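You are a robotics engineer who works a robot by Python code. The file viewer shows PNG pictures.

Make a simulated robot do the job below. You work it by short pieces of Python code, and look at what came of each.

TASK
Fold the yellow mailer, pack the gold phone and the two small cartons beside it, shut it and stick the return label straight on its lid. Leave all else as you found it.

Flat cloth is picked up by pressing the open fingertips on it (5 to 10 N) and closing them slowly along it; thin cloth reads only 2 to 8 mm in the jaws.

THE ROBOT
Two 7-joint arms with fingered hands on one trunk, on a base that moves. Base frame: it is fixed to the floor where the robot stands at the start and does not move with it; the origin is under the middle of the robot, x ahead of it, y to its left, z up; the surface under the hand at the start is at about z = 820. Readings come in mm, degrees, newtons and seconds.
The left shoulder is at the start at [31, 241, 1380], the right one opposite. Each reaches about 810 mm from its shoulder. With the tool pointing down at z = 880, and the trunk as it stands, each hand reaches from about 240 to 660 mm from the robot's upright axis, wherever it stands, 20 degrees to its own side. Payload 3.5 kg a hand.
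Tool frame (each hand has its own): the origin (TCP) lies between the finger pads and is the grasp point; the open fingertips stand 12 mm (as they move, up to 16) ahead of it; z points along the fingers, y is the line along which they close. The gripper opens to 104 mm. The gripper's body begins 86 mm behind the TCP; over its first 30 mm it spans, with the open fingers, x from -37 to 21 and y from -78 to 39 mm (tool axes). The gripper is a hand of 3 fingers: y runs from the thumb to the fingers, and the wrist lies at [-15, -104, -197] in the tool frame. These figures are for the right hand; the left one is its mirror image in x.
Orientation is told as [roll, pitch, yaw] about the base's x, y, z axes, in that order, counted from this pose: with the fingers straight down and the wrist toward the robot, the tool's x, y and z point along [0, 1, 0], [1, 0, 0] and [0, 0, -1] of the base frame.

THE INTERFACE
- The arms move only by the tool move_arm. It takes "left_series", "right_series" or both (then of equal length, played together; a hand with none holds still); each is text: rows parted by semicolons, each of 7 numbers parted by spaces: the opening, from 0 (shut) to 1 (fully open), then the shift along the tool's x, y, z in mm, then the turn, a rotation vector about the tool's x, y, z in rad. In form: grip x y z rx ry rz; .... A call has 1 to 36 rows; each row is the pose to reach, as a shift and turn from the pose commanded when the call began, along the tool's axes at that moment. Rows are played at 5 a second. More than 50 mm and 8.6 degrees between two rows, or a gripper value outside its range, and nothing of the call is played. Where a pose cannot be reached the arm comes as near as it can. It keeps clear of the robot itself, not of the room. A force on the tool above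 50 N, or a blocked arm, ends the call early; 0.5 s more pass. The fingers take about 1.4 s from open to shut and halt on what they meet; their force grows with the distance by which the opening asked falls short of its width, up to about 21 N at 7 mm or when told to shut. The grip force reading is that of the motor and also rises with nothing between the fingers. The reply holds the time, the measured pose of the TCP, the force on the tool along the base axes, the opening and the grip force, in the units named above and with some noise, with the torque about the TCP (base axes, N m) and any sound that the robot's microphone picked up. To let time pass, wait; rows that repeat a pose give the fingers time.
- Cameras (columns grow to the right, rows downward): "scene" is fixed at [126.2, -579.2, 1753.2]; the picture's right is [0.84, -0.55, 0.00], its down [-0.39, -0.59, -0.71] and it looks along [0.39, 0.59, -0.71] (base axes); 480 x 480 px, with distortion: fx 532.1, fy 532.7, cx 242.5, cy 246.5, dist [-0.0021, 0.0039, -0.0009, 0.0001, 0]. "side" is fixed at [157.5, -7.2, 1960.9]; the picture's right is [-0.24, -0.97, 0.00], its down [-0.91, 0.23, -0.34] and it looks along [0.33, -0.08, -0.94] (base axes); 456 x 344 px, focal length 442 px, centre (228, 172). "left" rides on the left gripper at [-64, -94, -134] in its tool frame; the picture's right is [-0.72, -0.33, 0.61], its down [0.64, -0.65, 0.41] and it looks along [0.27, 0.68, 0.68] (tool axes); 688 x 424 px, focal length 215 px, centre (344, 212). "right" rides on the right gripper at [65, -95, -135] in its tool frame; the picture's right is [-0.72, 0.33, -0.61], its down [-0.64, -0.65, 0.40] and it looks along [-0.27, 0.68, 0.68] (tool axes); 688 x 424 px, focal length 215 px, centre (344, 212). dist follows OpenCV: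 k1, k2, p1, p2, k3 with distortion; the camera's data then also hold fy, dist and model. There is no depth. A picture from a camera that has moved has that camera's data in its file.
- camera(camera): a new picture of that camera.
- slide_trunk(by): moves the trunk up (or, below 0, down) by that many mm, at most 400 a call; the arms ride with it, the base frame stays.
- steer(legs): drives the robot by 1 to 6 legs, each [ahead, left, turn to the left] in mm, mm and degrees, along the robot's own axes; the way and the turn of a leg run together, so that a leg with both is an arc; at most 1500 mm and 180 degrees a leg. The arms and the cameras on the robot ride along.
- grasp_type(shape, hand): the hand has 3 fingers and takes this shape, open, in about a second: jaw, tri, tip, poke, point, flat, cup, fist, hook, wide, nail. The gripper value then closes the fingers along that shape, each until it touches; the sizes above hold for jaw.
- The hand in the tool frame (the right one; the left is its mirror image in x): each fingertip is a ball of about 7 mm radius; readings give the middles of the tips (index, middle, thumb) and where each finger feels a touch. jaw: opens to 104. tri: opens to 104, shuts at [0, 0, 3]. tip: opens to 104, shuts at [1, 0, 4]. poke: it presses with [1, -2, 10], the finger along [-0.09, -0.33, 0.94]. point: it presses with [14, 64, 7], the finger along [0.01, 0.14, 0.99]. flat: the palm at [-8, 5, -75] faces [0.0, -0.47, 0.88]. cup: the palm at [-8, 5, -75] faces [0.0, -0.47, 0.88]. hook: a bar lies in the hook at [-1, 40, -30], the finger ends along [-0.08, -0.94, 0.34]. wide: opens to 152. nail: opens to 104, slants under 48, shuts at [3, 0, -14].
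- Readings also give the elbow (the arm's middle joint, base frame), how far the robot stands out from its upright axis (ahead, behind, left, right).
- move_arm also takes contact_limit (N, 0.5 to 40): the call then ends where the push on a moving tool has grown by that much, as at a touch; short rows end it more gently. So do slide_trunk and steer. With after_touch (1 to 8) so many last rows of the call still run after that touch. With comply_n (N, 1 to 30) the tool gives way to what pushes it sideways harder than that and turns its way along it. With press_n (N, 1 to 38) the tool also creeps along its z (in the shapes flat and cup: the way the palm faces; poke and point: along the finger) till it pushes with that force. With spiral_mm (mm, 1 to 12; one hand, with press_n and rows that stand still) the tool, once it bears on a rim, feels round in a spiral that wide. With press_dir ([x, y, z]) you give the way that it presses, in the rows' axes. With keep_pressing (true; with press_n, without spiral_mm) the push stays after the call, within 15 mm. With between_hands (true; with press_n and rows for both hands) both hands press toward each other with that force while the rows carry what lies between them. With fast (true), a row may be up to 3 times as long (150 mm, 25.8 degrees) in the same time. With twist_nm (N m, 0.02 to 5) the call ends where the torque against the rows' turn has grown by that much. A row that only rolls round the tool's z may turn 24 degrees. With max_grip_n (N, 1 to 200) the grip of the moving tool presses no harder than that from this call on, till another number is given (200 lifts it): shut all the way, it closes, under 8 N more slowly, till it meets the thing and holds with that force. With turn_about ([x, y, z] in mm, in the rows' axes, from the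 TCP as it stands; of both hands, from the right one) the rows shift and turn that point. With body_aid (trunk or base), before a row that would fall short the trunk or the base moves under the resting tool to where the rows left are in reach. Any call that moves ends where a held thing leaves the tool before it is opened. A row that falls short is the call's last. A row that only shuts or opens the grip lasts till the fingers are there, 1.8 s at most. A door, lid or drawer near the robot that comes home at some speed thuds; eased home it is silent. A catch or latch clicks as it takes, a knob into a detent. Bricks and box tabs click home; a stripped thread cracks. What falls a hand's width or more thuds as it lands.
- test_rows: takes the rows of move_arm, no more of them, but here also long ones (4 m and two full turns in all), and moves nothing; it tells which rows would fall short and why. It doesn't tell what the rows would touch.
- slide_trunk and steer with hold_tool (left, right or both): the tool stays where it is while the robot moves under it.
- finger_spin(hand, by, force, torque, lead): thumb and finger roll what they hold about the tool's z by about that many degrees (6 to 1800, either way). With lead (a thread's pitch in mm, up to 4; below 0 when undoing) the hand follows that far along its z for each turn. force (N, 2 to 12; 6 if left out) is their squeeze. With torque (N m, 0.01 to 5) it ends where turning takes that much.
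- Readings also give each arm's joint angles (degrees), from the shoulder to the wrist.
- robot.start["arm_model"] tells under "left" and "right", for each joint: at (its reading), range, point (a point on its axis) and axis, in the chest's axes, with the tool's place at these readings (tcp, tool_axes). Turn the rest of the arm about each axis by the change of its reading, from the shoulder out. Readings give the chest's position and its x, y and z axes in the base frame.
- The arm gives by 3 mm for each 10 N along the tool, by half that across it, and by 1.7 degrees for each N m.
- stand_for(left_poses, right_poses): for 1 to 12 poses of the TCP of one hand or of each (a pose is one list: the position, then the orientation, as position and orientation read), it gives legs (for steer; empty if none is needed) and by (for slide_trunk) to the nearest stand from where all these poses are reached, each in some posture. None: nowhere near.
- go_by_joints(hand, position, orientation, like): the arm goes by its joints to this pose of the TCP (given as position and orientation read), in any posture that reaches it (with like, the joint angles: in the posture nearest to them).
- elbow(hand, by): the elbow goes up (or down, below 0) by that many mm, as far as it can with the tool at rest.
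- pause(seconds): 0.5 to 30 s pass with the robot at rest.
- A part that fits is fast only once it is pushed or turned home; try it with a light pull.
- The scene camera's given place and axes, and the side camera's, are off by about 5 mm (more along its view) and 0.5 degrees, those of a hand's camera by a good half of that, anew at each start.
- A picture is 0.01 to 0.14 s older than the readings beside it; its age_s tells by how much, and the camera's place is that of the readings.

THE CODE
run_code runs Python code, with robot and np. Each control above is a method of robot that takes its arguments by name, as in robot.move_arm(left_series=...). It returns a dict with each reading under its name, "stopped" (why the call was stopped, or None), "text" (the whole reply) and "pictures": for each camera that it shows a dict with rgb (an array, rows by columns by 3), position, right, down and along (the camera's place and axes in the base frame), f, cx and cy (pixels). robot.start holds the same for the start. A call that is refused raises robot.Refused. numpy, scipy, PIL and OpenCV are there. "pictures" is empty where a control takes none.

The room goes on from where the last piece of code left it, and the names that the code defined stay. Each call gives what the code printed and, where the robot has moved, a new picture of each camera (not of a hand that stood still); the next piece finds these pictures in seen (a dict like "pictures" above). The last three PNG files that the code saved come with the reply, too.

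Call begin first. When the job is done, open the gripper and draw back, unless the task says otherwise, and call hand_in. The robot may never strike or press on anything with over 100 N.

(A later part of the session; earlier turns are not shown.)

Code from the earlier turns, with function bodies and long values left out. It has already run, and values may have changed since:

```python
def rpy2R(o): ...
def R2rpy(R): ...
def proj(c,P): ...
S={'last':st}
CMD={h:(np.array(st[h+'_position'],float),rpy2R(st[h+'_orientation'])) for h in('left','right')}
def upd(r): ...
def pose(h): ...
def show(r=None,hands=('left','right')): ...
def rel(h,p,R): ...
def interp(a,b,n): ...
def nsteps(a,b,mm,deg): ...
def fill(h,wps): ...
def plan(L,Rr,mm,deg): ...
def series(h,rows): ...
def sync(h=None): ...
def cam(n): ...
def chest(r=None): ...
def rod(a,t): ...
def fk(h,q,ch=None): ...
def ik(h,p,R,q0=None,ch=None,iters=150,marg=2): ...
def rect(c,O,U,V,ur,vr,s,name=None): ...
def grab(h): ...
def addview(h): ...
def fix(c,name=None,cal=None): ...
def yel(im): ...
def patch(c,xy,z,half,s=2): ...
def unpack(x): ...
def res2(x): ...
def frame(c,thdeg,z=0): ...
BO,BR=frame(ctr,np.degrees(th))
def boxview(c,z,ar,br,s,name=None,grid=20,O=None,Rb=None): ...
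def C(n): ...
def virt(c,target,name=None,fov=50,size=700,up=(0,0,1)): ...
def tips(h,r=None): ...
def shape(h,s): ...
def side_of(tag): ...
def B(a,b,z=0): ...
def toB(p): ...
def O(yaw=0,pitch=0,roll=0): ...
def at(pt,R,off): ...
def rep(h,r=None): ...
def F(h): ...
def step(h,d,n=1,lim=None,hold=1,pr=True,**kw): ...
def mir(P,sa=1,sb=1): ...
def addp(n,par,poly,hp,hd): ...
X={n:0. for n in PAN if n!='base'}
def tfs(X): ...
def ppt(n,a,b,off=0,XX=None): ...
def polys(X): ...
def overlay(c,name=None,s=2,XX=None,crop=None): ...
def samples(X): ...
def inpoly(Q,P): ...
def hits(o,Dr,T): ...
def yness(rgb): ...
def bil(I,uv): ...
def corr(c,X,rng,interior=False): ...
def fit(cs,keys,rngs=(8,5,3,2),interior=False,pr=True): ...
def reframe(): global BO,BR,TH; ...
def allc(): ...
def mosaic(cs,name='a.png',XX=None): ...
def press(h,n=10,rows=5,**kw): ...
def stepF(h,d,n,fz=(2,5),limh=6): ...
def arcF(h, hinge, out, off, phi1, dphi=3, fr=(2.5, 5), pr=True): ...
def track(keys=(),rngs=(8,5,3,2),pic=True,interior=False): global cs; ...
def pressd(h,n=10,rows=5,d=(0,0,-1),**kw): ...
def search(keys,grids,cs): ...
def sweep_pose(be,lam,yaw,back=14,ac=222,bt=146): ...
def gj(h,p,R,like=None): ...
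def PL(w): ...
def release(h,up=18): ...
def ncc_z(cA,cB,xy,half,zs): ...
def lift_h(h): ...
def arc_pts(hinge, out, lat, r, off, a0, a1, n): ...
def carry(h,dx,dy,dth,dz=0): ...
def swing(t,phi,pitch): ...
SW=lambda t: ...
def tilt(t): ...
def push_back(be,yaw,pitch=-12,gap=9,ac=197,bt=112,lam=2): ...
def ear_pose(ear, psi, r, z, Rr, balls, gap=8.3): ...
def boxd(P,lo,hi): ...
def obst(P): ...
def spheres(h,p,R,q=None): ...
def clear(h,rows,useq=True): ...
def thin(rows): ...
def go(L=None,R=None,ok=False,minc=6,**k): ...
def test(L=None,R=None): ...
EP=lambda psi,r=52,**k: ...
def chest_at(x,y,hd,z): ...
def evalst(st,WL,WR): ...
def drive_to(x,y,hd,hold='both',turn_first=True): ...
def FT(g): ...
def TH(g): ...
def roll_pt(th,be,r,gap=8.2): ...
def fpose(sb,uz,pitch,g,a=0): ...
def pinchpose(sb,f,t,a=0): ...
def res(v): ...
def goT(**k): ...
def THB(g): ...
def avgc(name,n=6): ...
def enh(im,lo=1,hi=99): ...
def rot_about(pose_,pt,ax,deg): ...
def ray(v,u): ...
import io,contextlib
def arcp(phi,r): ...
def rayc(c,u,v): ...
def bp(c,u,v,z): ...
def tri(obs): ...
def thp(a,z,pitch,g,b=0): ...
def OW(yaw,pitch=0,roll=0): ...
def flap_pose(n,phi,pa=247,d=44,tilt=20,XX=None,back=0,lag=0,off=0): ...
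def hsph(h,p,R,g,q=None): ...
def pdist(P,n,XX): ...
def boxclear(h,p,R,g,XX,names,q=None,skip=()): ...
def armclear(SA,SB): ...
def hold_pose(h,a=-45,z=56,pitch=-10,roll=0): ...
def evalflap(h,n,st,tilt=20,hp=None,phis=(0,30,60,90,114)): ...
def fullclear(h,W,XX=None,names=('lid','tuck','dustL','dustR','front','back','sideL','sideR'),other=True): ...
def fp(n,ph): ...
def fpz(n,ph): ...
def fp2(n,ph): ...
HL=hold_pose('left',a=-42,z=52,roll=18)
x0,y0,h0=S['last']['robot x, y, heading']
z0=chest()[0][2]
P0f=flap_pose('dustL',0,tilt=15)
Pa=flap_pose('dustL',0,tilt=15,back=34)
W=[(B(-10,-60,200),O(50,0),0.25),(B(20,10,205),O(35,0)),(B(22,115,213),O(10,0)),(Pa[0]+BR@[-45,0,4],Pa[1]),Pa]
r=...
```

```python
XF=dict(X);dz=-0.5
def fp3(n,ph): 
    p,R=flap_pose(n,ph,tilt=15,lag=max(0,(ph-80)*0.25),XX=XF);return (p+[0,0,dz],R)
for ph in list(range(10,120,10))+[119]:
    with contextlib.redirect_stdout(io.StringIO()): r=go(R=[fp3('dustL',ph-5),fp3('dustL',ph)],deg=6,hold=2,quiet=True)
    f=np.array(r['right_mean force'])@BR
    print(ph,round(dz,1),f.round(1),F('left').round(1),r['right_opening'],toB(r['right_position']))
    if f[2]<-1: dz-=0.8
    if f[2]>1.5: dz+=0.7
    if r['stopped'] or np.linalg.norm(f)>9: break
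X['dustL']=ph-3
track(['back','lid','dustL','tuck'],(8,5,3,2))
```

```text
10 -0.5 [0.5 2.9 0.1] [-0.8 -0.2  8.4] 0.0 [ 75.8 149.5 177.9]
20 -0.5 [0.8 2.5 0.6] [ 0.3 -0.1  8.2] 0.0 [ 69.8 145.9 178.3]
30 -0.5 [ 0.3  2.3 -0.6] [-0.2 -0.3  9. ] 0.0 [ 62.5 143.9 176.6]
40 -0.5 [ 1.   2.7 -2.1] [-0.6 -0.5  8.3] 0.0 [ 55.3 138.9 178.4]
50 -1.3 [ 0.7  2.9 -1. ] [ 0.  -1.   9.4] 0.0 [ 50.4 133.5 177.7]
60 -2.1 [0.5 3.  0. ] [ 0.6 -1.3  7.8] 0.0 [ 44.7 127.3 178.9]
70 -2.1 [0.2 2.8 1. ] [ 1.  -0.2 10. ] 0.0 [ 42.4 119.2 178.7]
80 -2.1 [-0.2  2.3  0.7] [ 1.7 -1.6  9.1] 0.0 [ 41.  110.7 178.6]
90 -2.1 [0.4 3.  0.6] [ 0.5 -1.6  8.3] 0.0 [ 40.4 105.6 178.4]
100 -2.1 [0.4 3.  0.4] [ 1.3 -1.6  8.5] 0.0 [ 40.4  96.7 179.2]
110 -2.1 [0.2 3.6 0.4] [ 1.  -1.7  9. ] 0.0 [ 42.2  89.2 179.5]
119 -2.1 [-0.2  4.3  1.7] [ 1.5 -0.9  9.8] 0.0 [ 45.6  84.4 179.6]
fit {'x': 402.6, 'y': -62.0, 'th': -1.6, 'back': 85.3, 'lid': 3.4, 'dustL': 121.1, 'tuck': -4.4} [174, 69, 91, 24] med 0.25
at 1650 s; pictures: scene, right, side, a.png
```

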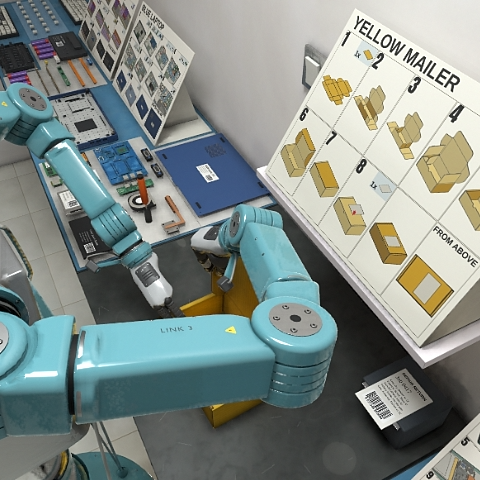

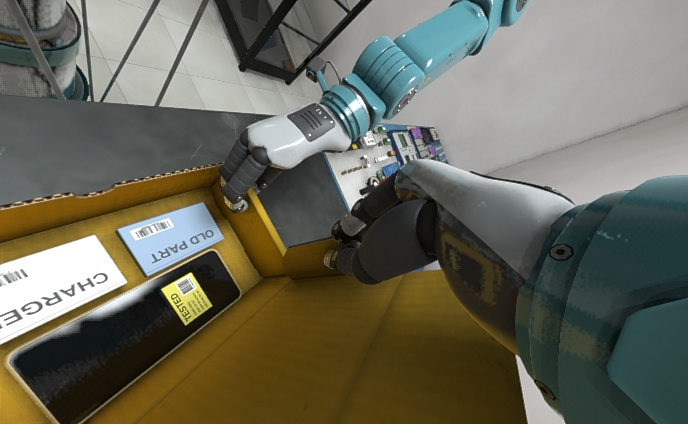

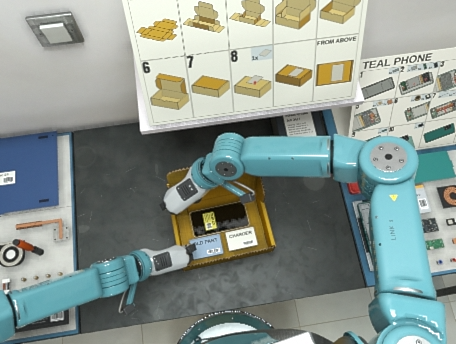

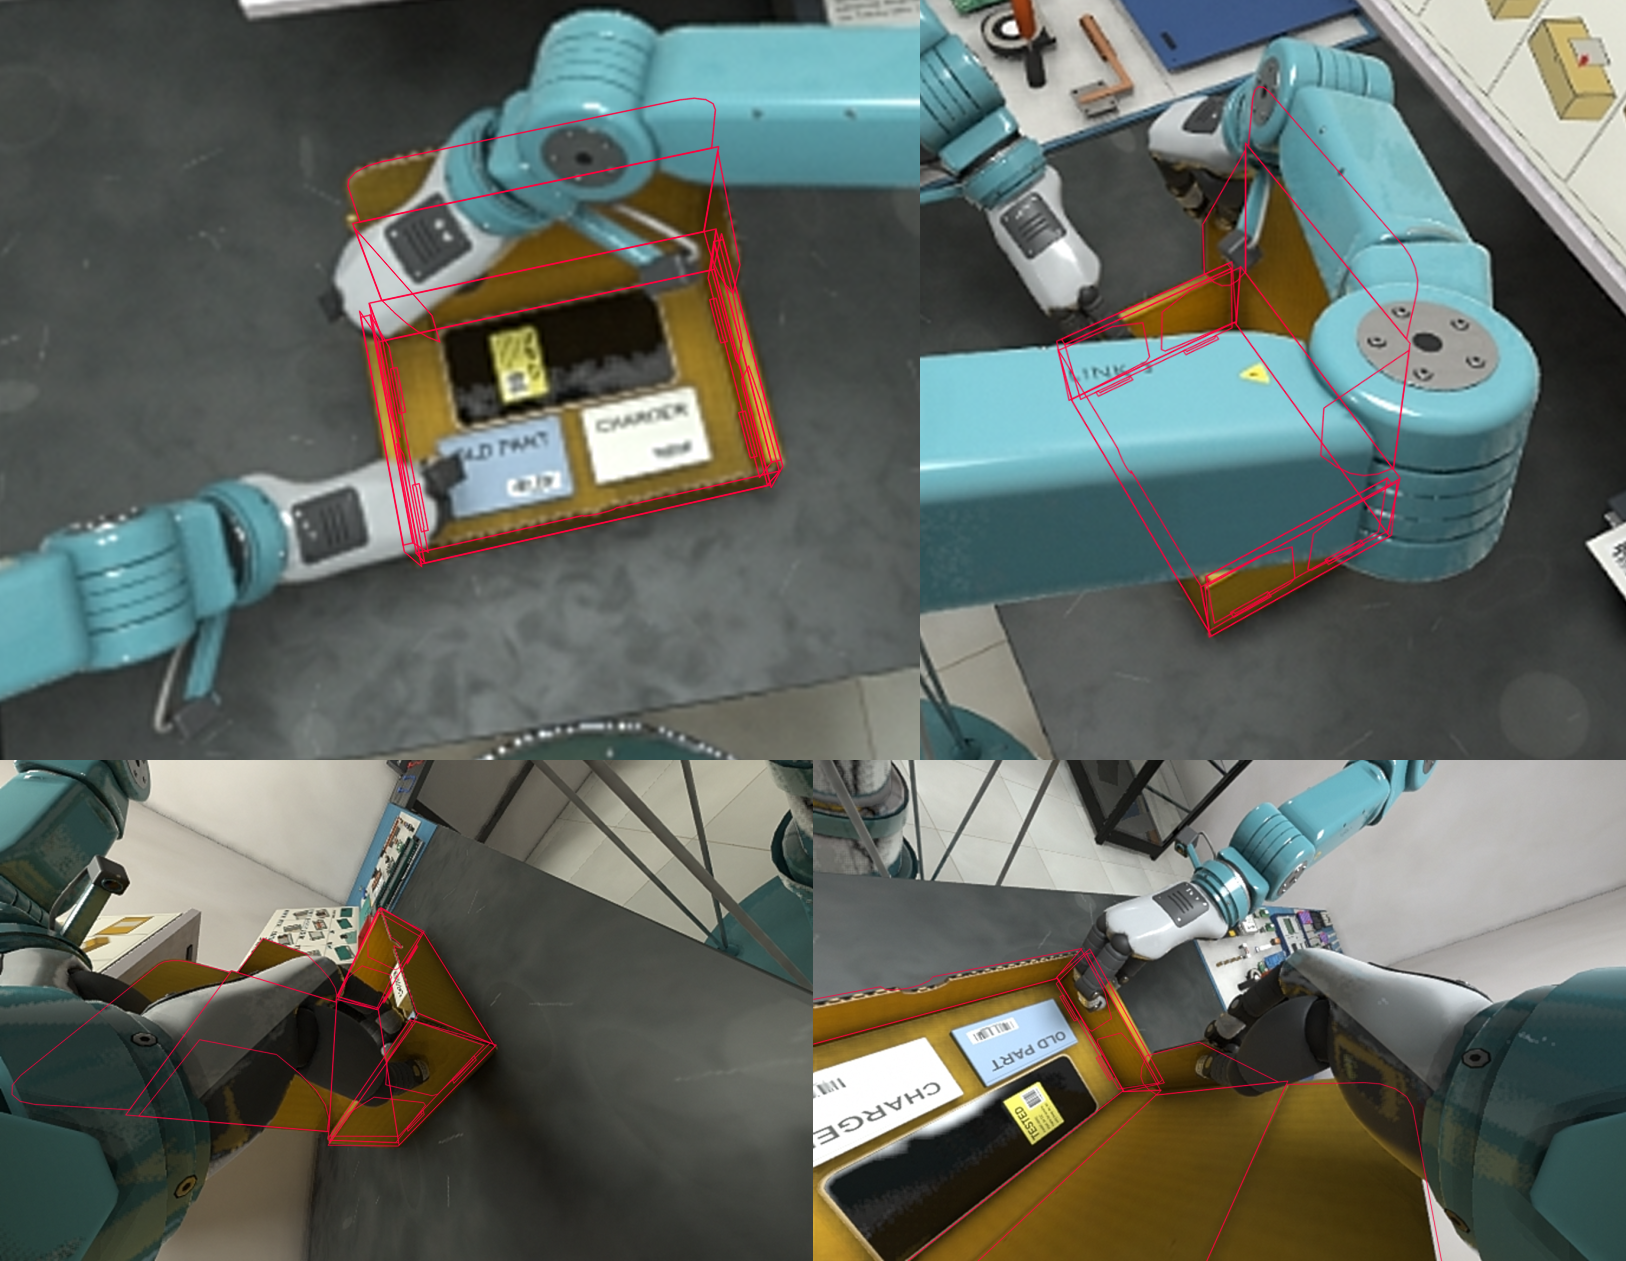

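```python
r=upd(robot.pause(seconds=10));print(np.round(np.array(r['right_mean force'])@BR,2))
dz=-1.5
r=go(R=[fp3('dustL',ph) for ph in(108,96)],deg=5,hold=1,quiet=True)
r=go(R=[(None,None,0.3)],hold=4,quiet=True);rep('right')
p,R=CMD['right']
r=go(R=[(p+BR@[-40,0,12],),(p+BR@[-55,0,35],)],mm=10,quiet=True)
X.update(dustL=92,back=87,lid=-1,tuck=0)
W=[(B(-10,0,210),O(80,0)),(B(-25,-60,190),O(70,0))]
fullclear('right',W)
r=go(R=W,mm=20,quiet=True)
track(['front','back','lid','dustL','dustR','tuck'],(8,5,3,2))
```

```text
[-0.   3.6  0.5]
right tcp [ 39.5  98.2 179.6] tips [[33.8, 119.7, 174.2], [50.6, 120.6, 178.6], [41.7, 75.8, 176.3]] F [ 0.3 -0.4  0.4] op 30.5 {'right_mean force': [0.01, 0.03, -0.18]}
right 15 {'dustL': (24, 'fing0.00', 1)}
fit {'x': 401.8, 'y': -63.5, 'th': -2.3, 'front': 86.3, 'back': 84.6, 'lid': 4.5, 'dustL': 94.2, 'dustR': 90.4, 'tuck': -2.4} [201, 174, 105, 218] med 0.46
at 1668 s; pictures: scene, right, side, a.png
```

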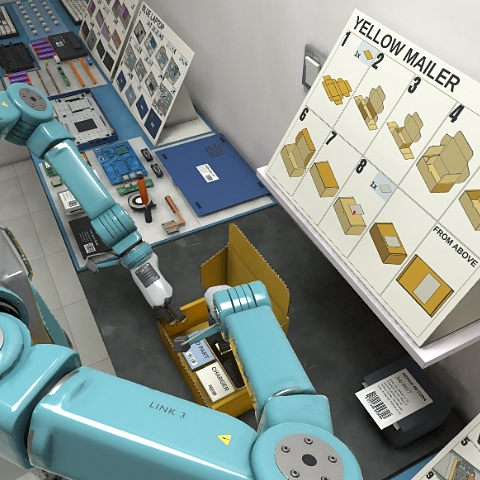

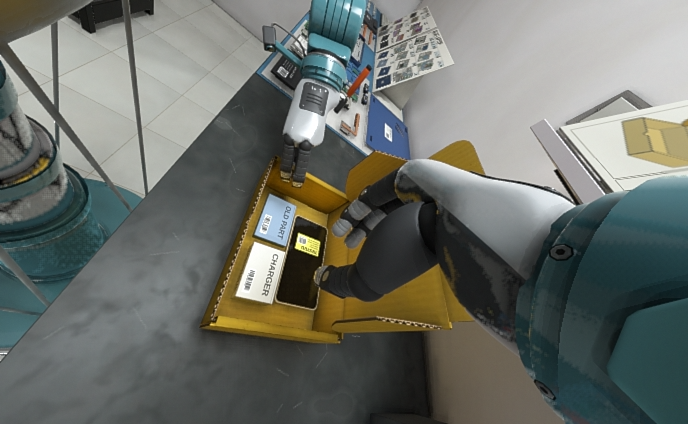

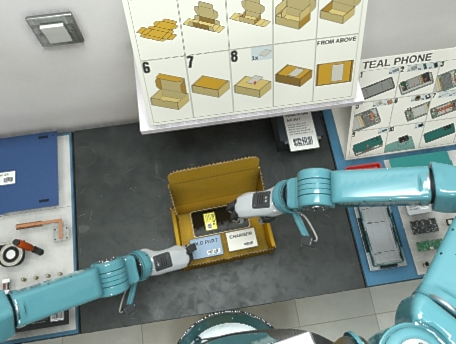

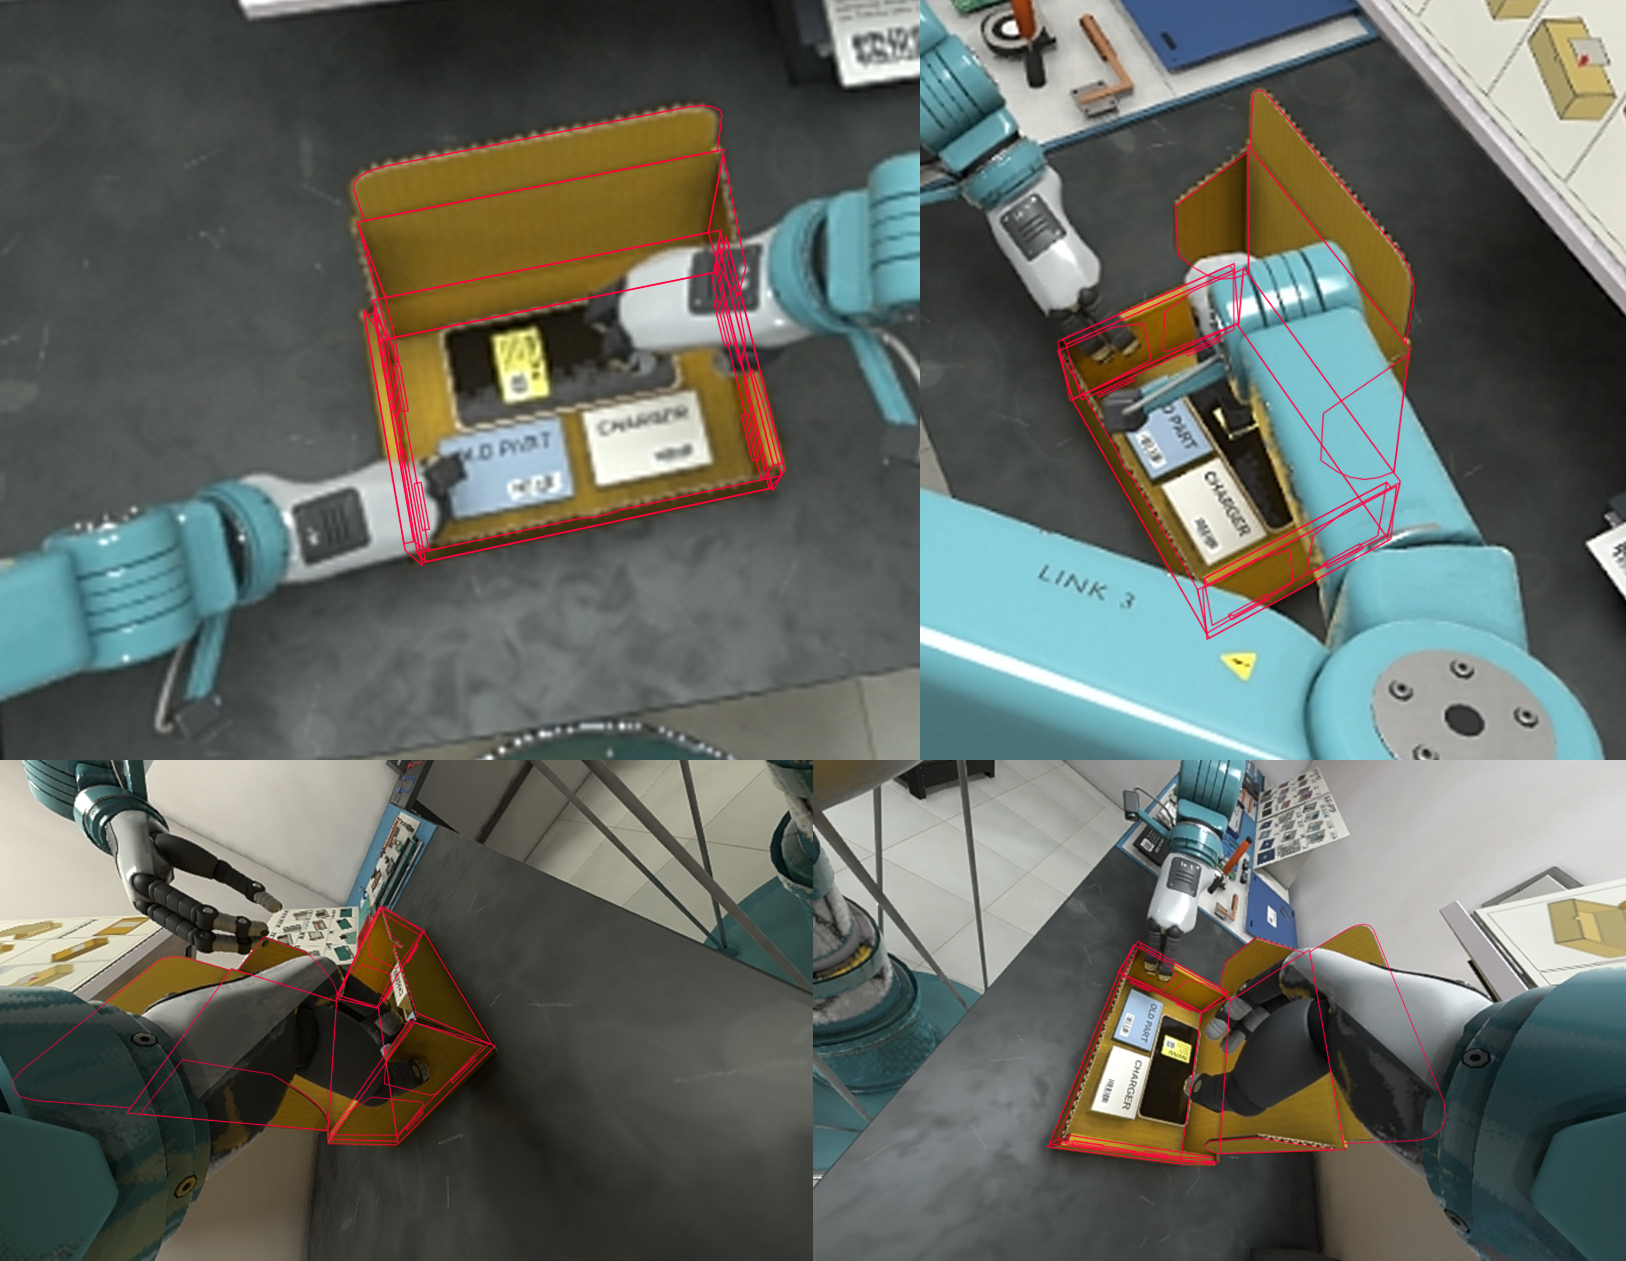

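```python
reframe();XF=dict(X)
def tuck_pose(phi,d=45,b=-15,back=0,lag=0,XX=None,lid=None):
    XX=dict(XX or XF);XX['tuck']=phi
    if lid is not None: XX['lid']=lid
    Rp,tp=tfs(XX)['tuck'];P=Rp@np.array([288.3+d,b,0])+tp;u=Rp[:,0]
    XX['tuck']=phi-lag;Rp=tfs(XX)['tuck'][0]
    z=np.array([-1.,0,0]);y=np.array([0,0,-1.]);R=Rp@np.array([np.cross(y,z),y,z]).T
    return (P-R[:,2]*3.5+u*back,R)
T0=tuck_pose(X['tuck'],lag=-8);Ta=tuck_pose(X['tuck'],lag=-8,back=35)
print(toB(T0[0]),R2rpy(T0[1]))
W=[(B(-5,-40,240),O(35,-5),0.25),(Ta[0]+BR@[-55,0,0],Ta[1]),Ta,T0]
fullclear('right',W)
arc=[tuck_pose(ph,lag=-8+ph*0.2) for ph in(20,40,60,80)]
test(R=W+arc)
q=None;So=hsph('left',*CMD['left'],0.05,S['last']['left_joint angles'])
for (p,R),ph in zip([T0]+arc,(0,20,40,60,80)):
    q,e,ea,pts=ik('right',p,R,q);XX=dict(X);XX['tuck']=ph
    print(ph,np.round(q),round(e),armclear(hsph('right',p,R,0,q),So),boxclear('right',p,R,0,XX,['lid','dustL','dustR','front'],q),toB(pts[5]).round(),pts[3].round())
```

```text
[ 85.3 -15.  263.1] [-0.  -4.8 -2.3]
right 24 {'tuck': (7, 'fing0.00', 18), 'board': (25, 'fing0.75', 21)}
right clearance (32.9, 'board', 'palm', 8)
['every row is in reach']
0 [ 84.  36. -90. 121.  40. -90.  91.] 0 (193, 'thumb0.00', 'palm') {'lid': (37, 'thumb0.00'), 'dustL': (117, 'fing0.00'), 'dustR': (86, 'fing0.00'), 'front': (236, 'thumb0.00')} [-35. -30. 451.] [ 329. -370. 1278.]
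20 [  81.   35. -100.  132.   13. -100.  102.] 0 (158, 'cam', 'cuff') {'lid': (38, 'fing0.00'), 'dustL': (117, 'fing0.00'), 'dustR': (86, 'fing0.00'), 'front': (221, 'thumb0.25')} [-107.  -30.  401.] [ 327. -365. 1258.]
40 [  77.   31. -112.  133.  -13. -111.  108.] 0 (122, 'cam', 'palm') {'lid': (37, 'fing0.00'), 'dustL': (115, 'fing0.00'), 'dustR': (85, 'fing0.00'), 'front': (197, 'thumb0.65')} [-153.  -30.  339.] [ 328. -346. 1230.]
60 [  61.   30. -113.  126.  -44. -113.  101.] 0 (78, 'cam', 'palm') {'lid': (37, 'fing0.00'), 'dustL': (112, 'fing0.00'), 'dustR': (81, 'fing0.00'), 'front': (146, 'cam')} [-180.  -30.  267.] [ 295. -345. 1162.]
80 [  52.   28. -114.  111.  -66. -113.  104.] 0 (40, 'cam', 'palm') {'lid': (36, 'fing0.00'), 'dustL': (107, 'thumb0.25'), 'dustR': (76, 'fing0.00'), 'front': (88, 'cam')} [-185.  -30.  189.] [ 271. -335. 1125.]
at 1668 s; pictures: scene, side
```

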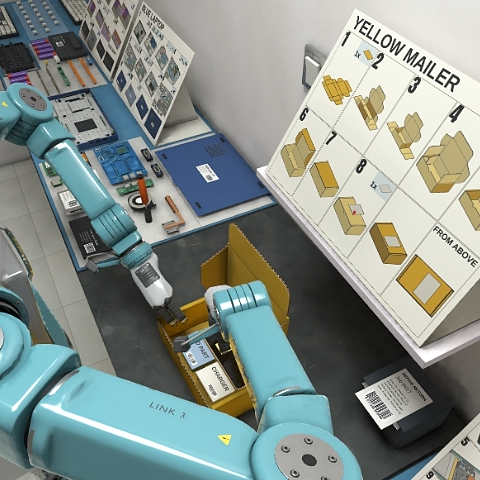

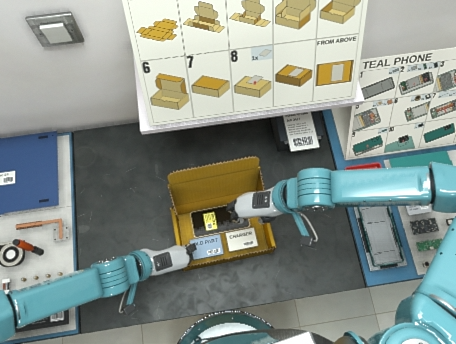

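```python
def tuck_pose(phi,d=44,b=-10,back=0,lag=0,XX=None,lid=None,tilt=28):
    XX=dict(XX or XF);XX['tuck']=phi
    if lid is not None: XX['lid']=lid
    Rp,tp=tfs(XX)['tuck'];P=Rp@np.array([288.3+d,b,0])+tp;u=Rp[:,0]
    XX['tuck']=phi-lag;Rp=tfs(XX)['tuck'][0]
    z=np.array([-np.cos(np.radians(tilt)),np.sin(np.radians(tilt)),0]);y=np.array([0,0,-1.]);R=Rp@np.array([np.cross(y,z),y,z]).T
    return (P-R[:,2]*3.5+u*back,R)
T0=tuck_pose(X['tuck'],lag=-5);Ta=tuck_pose(X['tuck'],lag=-5,back=38)
W=[(B(-5,-40,240),O(35,-5,10),0.25),(Ta[0]+BR@[-55,0,0],Ta[1]),Ta,T0]
fullclear('right',W)
arc=[tuck_pose(ph,lag=-5+ph*0.15) for ph in(20,40,60,80)]
test(R=W+arc)
q=None
for (p,R),ph in zip([T0]+arc,(0,20,40,60,80)):
    q,e,ea,pts=ik('right',p,R,q);XX=dict(X);XX['tuck']=ph
    print(ph,np.round(q),round(e),armclear(hsph('right',p,R,0,q),So),boxclear('right',p,R,0,XX,['lid','dustL','dustR','front'],q),toB(pts[5]).round(),pts[3].round())
```

```text
right 25 {'tuck': (3, 'fing0.00', 18), 'shelf': (26, 'fing0.75', 20), 'board': (21, 'palm', 22)}
right clearance (26.7, 'shelf', 'palm', 9)
['every row is in reach']
0 [ 76.  53. -85. 124.  39. -58.  98.] 0 (190, 'thumb0.00', 'palm') {'lid': (32, 'fing0.00'), 'dustL': (114, 'fing0.00'), 'dustR': (88, 'fing0.00'), 'front': (236, 'thumb0.00')} [ -24. -118.  426.] [ 273. -441. 1261.]
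20 [ 66.  55. -88. 134.   2. -63. 109.] 0 (177, 'thumb0.00', 'palm') {'lid': (32, 'fing0.00'), 'dustL': (113, 'fing0.00'), 'dustR': (88, 'fing0.00'), 'front': (220, 'thumb0.25')} [ -90. -118.  377.] [ 252. -450. 1228.]
40 [ 54.  54. -92. 135. -32. -67. 115.] 0 (162, 'thumb0.25', 'palm') {'lid': (31, 'fing0.00'), 'dustL': (112, 'fing0.00'), 'dustR': (87, 'fing0.00'), 'front': (191, 'cuff')} [-132. -118.  318.] [ 231. -449. 1191.]
60 [ 44.  51. -95. 126. -63. -70. 122.] 0 (129, 'cam', 'palm') {'lid': (31, 'fing0.00'), 'dustL': (108, 'fing0.00'), 'dustR': (72, 'thumb0.65'), 'front': (141, 'wrist')} [-154. -118.  249.] [ 214. -439. 1157.]
80 [ 39.  46. -97. 112. -87. -76. 131.] 0 (100, 'cam', 'palm') {'lid': (30, 'fing0.00'), 'dustL': (103, 'fing0.00'), 'dustR': (60, 'thumb0.65'), 'front': (77, 'wrist')} [-154. -118.  176.] [ 206. -419. 1128.]
at 1668 s; pictures: scene, side
```

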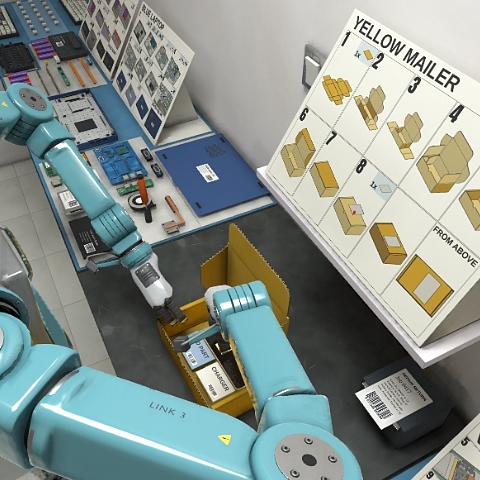

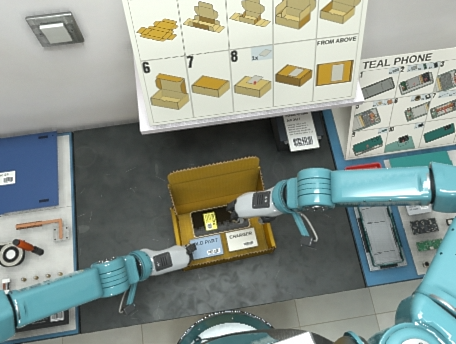

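```python
Ta=tuck_pose(X['tuck'],lag=-5,back=42)
W=[(B(-5,-40,240),O(35,-5,10),0.25),(Ta[0]+BR@[-55,0,0],Ta[1])]
r=go(R=W,mm=20,quiet=True)
r=go(R=[Ta],mm=8,hold=1,contact_limit=3,quiet=True);rep('right')
track(['back','lid','tuck'],(5,3,2),pic=False);XF=dict(X)
T0=tuck_pose(X['tuck'],lag=-5);print(toB(T0[0]))
r=go(R=[T0],mm=6,contact_limit=3,hold=1,quiet=True);rep('right')
if not r['stopped']:
    r=go(R=[(None,None,0.1),(None,None,0.0)],hold=5,max_grip_n=200,quiet=True);rep('right');print(r['right_finger_force'])
virt(C('right'),T0[0],'b.png',fov=70,size=700);
```

```text
right tcp [ 88.4 -12.8 304.2] tips [[108.9, -5.8, 303.6], [108.7, -21.3, 295.3], [67.3, -11.7, 301.3]] F [-1.  -0.6 -0.4] op 27.0 {}
fit {'x': 401.1, 'y': -61.7, 'th': -2.1, 'back': 85.3, 'lid': 3.7, 'tuck': -1.3} [200, 93, 100, 75] med 0.39
[ 83.7  -9.5 261.8]
right tcp [ 84.  -10.9 261.7] tips [[104.4, -3.8, 261.5], [104.4, -19.4, 253.2], [62.9, -9.8, 258.4]] F [-0.5 -0.6  0.4] op 27.0 {}
right tcp [ 85.3 -10.8 261.8] tips [[90.8, -4.4, 261.2], [90.0, -19.5, 252.6], [77.4, -9.6, 259.1]] F [-0.4  1.3 -0.2] op 0.1 {'right_mean force': [0.1, 0.29, -0.17], 'right_touch': [[4.9, 0.0, 2.4], [-12.2, 0.6, 3.3], [-1.4, -3.1, 2.6]]}
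21.2
at 1679 s; pictures: scene, right, side, b.png
```

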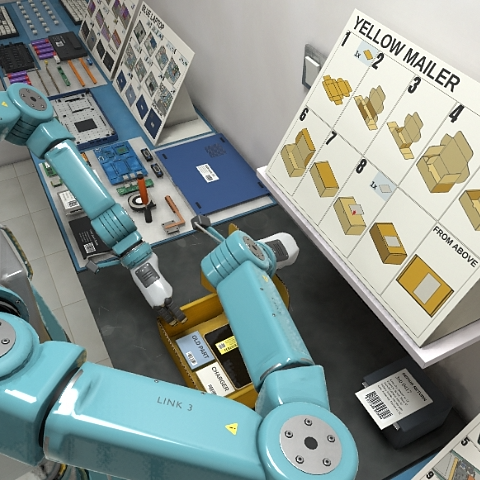

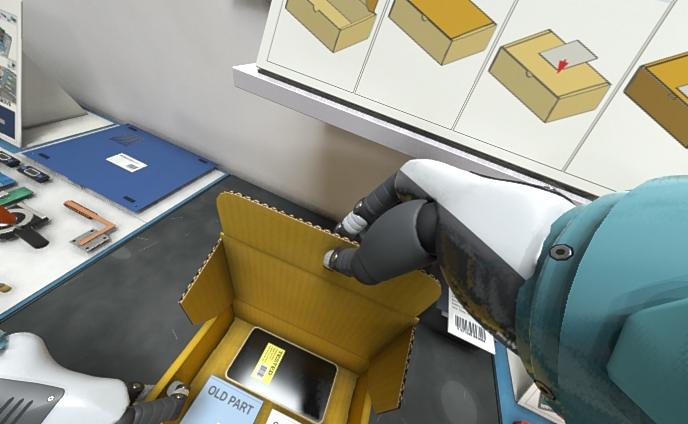

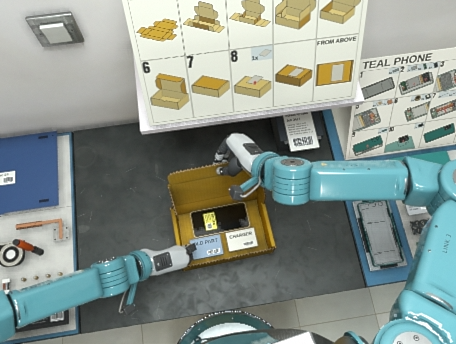

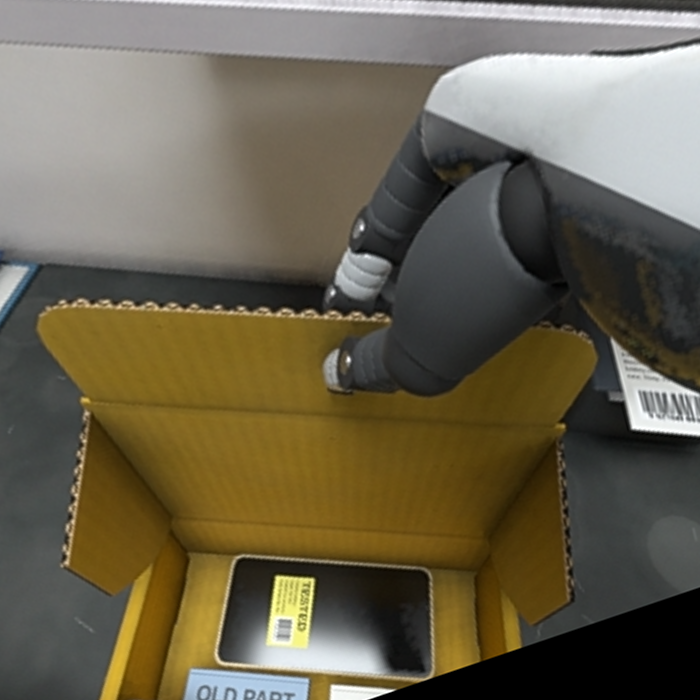

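```python
def tp_(ph): return tuck_pose(ph,lag=-5+ph*0.15)
for ph in (9,18,27,36,45):
    with contextlib.redirect_stdout(io.StringIO()): r=go(R=[tp_(ph-4.5),tp_(ph)],deg=6,hold=2,quiet=True)
    f=np.array(r['right_mean force'])@BR
    print(ph,f.round(1),F('left').round(1),r['right_opening'],toB(r['right_position']),r['right_ft_torque'])
    if r['stopped'] or np.linalg.norm(f)>12: break
X['tuck']=ph
track(['back','lid','tuck'],(10,8,5,3,2))
```

```text
9 [ 0.1 -0.3  0.1] [-0.2 -1.8  8.3] 0.1 [ 76.6 -11.  262.8] [0.05, 0.02, 0.0]
18 [ 0.3 -0.3  2.7] [ 0.4 -2.2  9. ] 0.1 [ 68.6 -11.3 260.9] [0.01, 0.01, 0.03]
27 [0.2 2.7 4.4] [ 1.6 -1.4  7.9] 0.1 [ 61.3  -9.6 258.9] [0.05, -0.01, 0.0]
36 [-0.5  2.8  7.6] [ 0.8 -2.2  9.8] 0.0 [ 53.6  -8.1 257.8] [0.02, 0.1, -0.01]
45 [-1.4  0.  11. ] [ 1.9 -1.9  9.8] 0.7 [ 49.3 -10.7 255. ] [0.09, 0.11, -0.06]
fit {'x': 402.3, 'y': -61.2, 'th': -1.1, 'back': 87.1, 'lid': 7.3, 'tuck': 18.2} [141, 125, 70, 56] med 0.45
at 1685 s; pictures: scene, right, side, a.png
```

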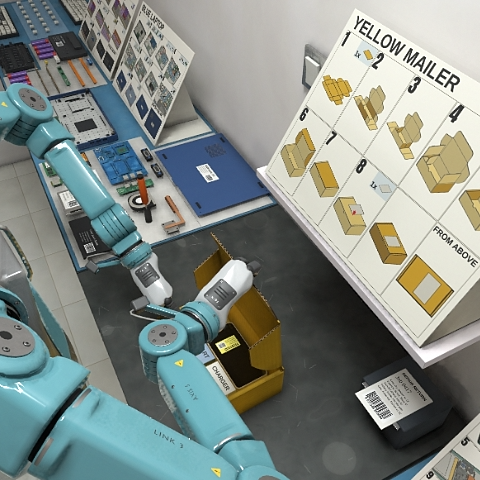

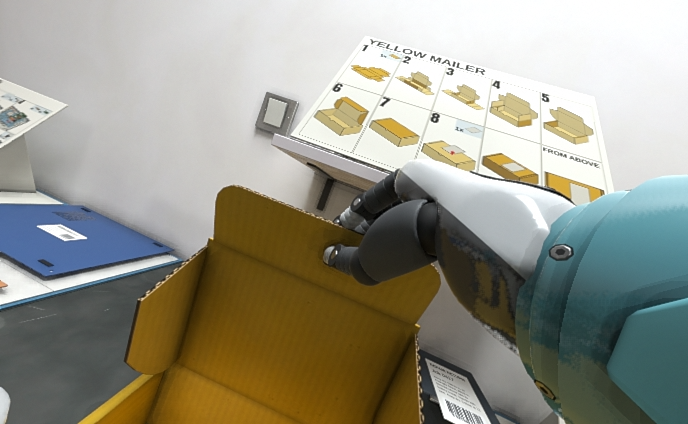

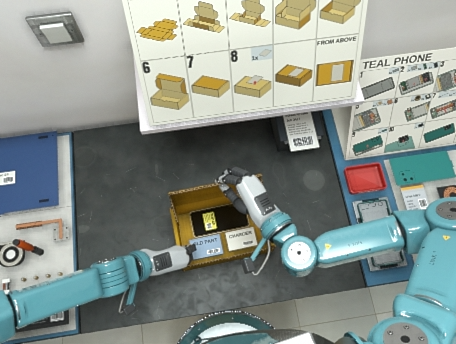

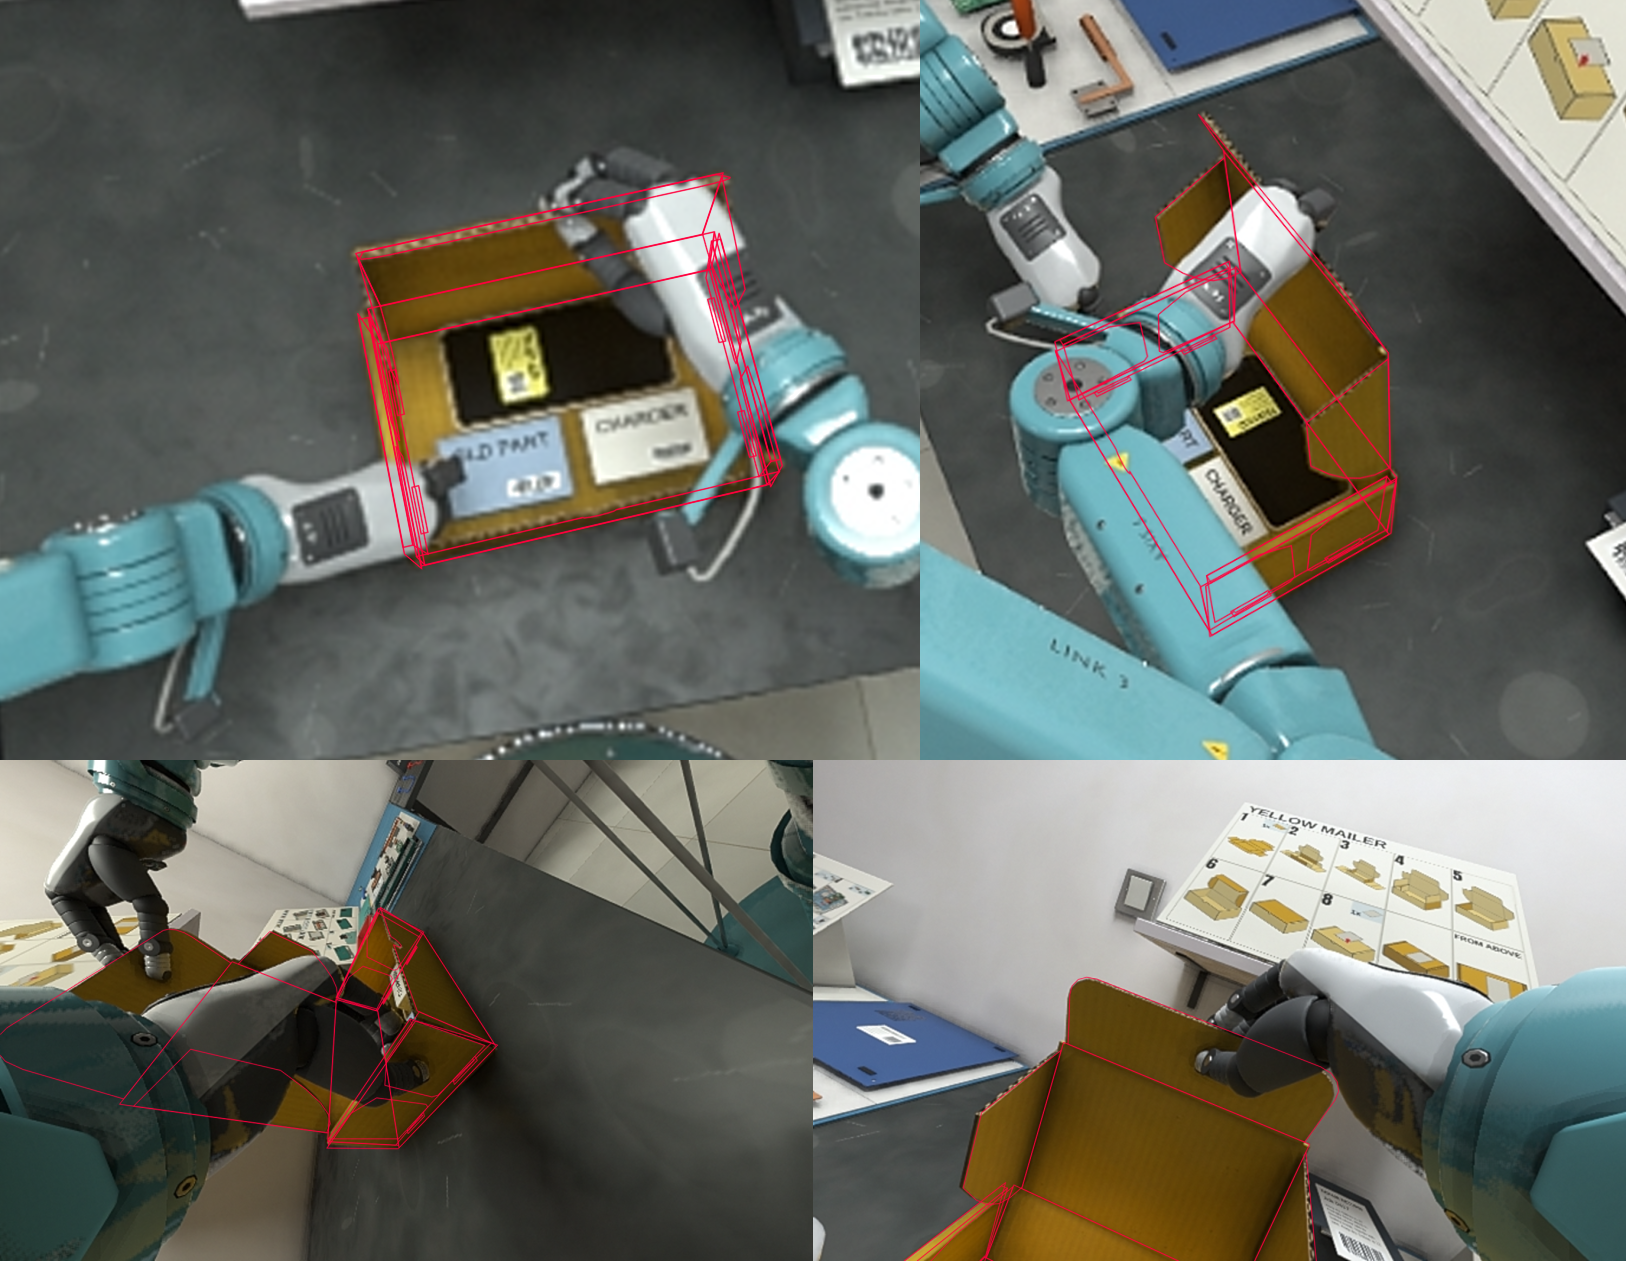

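```python
for ph in (52,59,66):
    with contextlib.redirect_stdout(io.StringIO()): r=go(R=[tp_(ph-3.5),tp_(ph)],deg=6,hold=2,quiet=True)
    f=np.array(r['right_mean force'])@BR
    print(ph,f.round(1),F('left').round(1),r['right_opening'],toB(r['right_position']),toB(CMD['right'][0]),r['right_ft_torque'])
    if r['stopped'] or np.linalg.norm(f)>16: break
X['tuck']=ph-15;X['lid']=5
track(['back','lid','tuck'],(12,8,5,3,2))
```

```text
52 [-2.5 -0.2 14.3] [ 0.5 -3.7  9. ] 0.1 [ 44.6  -8.7 251.7] [ 45.6  -9.6 244.5] [0.0, 0.04, 0.01]
59 [-2.4  1.9 14. ] [ 1.1 -2.5  9.4] 0.1 [ 40.8  -8.6 246.9] [ 42.3  -9.7 239.9] [0.02, -0.06, -0.01]
66 [-1.7  2.3  9.7] [ 1.1 -2.8  8.7] 0.1 [ 38.3  -8.3 240.3] [ 39.5  -9.7 234.9] [0.01, -0.04, -0.01]
fit {'x': 402.1, 'y': -61.3, 'th': -1.5, 'back': 86.0, 'lid': 4.4, 'tuck': 54.5} [175, 237, 84, 31] med 0.32
at 1688 s; pictures: scene, right, side, a.png
```

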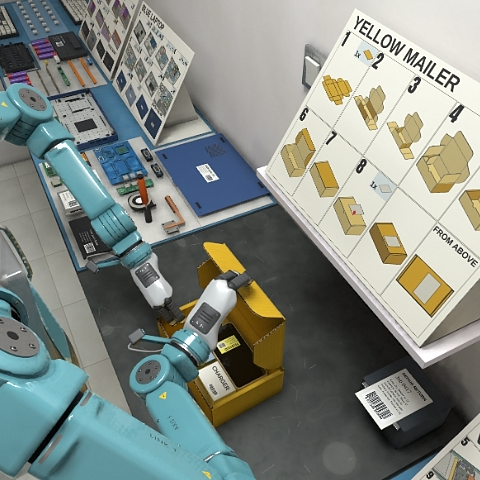

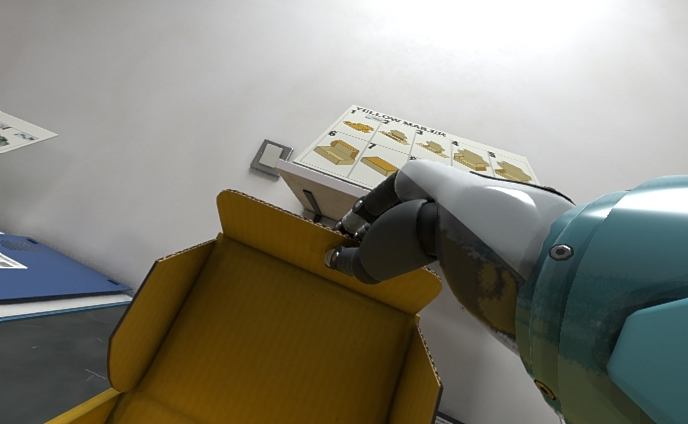

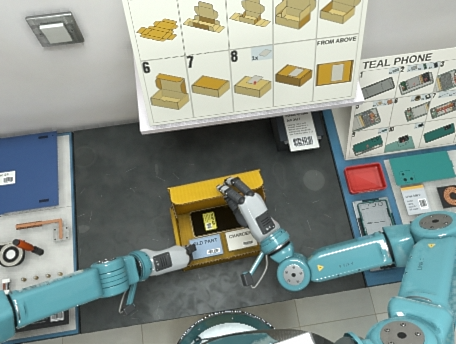

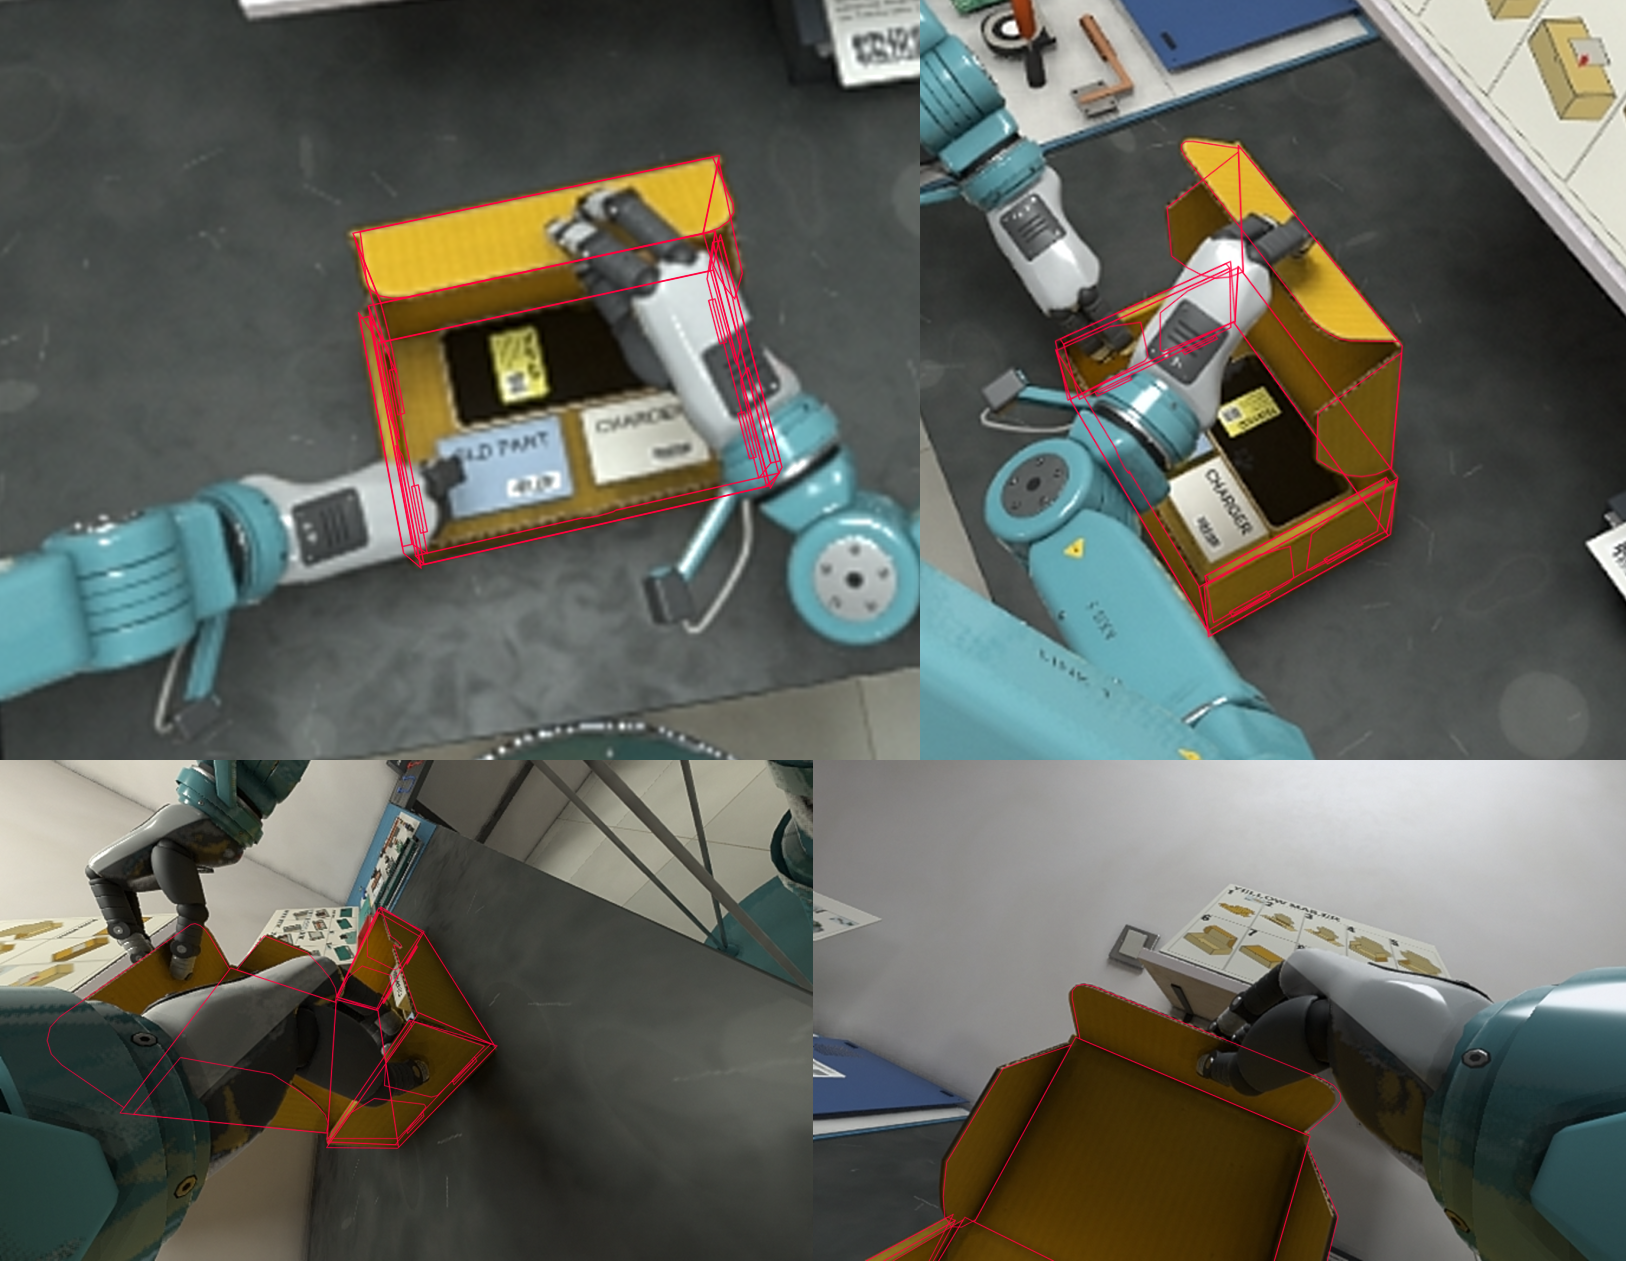

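```python
test(R=[tp_(ph) for ph in(73,80,87)])
for ph in (73,80,87):
    with contextlib.redirect_stdout(io.StringIO()): r=go(R=[tp_(ph-3.5),tp_(ph)],deg=6,hold=2,quiet=True)
    f=np.array(r['right_mean force'])@BR
    print(ph,f.round(1),F('left').round(1),r['right_opening'],toB(r['right_position']),toB(CMD['right'][0]),r['right_ft_torque'])
    if r['stopped'] or np.linalg.norm(f)>16: break
for i in range(3):
    r=upd(robot.pause(seconds=1.5));print(np.round(np.array(r['right_mean force'])@BR,2),r['time_s'] if 'time_s' in r else '')
X['tuck']=ph-8
track(['back','lid','tuck'],(10,5,3,2),pic=False)
r=go(R=[tp_(75),tp_(62)],deg=6,hold=2,quiet=True);rep('right')
r=go(R=[(None,None,0.35)],hold=4,quiet=True);rep('right')
X['tuck']=55
track(['back','lid','tuck'],(10,5,3,2))
```

```text
right clearance (87.4, 'table', 'wrist', 2)
['every row is in reach']
73 [-1.4  3.   7.6] [ 1.6 -3.   8.3] 0.1 [ 35.7  -8.7 234.8] [ 37.4  -9.7 229.6] [0.05, -0.02, 0.02]
80 [-0.9  3.3  6.6] [ 0.5 -3.2  7.9] 0.1 [ 33.1  -8.  229.5] [ 35.9  -9.7 224.1] [0.05, -0.05, 0.05]
87 [-0.8  4.1  5.6] [ 1.9 -3.1  8.7] 0.1 [ 34.1  -9.  222.5] [ 35.2  -9.7 218.5] [0.04, -0.06, 0.0]
[-0.7  3.5  6. ] 1692.7
[-0.7  3.5  5.2] 1694.2
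[-0.9  3.5  5.3] 1695.7
fit {'x': 402.2, 'y': -61.5, 'th': -1.6, 'back': 86.0, 'lid': 3.3, 'tuck': 85.0} [199, 250, 80, 44] med 0.26
right tcp [ 41. -10. 239.] tips [[42.2, -1.7, 242.4], [49.7, -17.4, 238.4], [39.1, -8.5, 231.2]] F [-0.3  1.6  1.4] op 0.1 {'right_mean force': [0.67, 2.21, 0.91], 'right_touch': [[7.3, -1.0, 4.5], [-10.0, -0.3, 4.4], [0.0, -3.2, 1.4]]}
right tcp [ 41.6  -9.5 237.9] tips [[56.1, -2.4, 258.5], [62.7, -17.9, 254.6], [29.1, -7.8, 214.7]] F [-0.4 -0.7 -0.3] op 36.8 {'right_mean force': [0.11, 0.46, 0.4]}
fit {'x': 402.6, 'y': -61.6, 'th': -1.6, 'back': 86.5, 'lid': 0.1, 'tuck': 61.7} [166, 217, 89, 31] med 0.27
at 1700 s; pictures: scene, right, side, a.png
```

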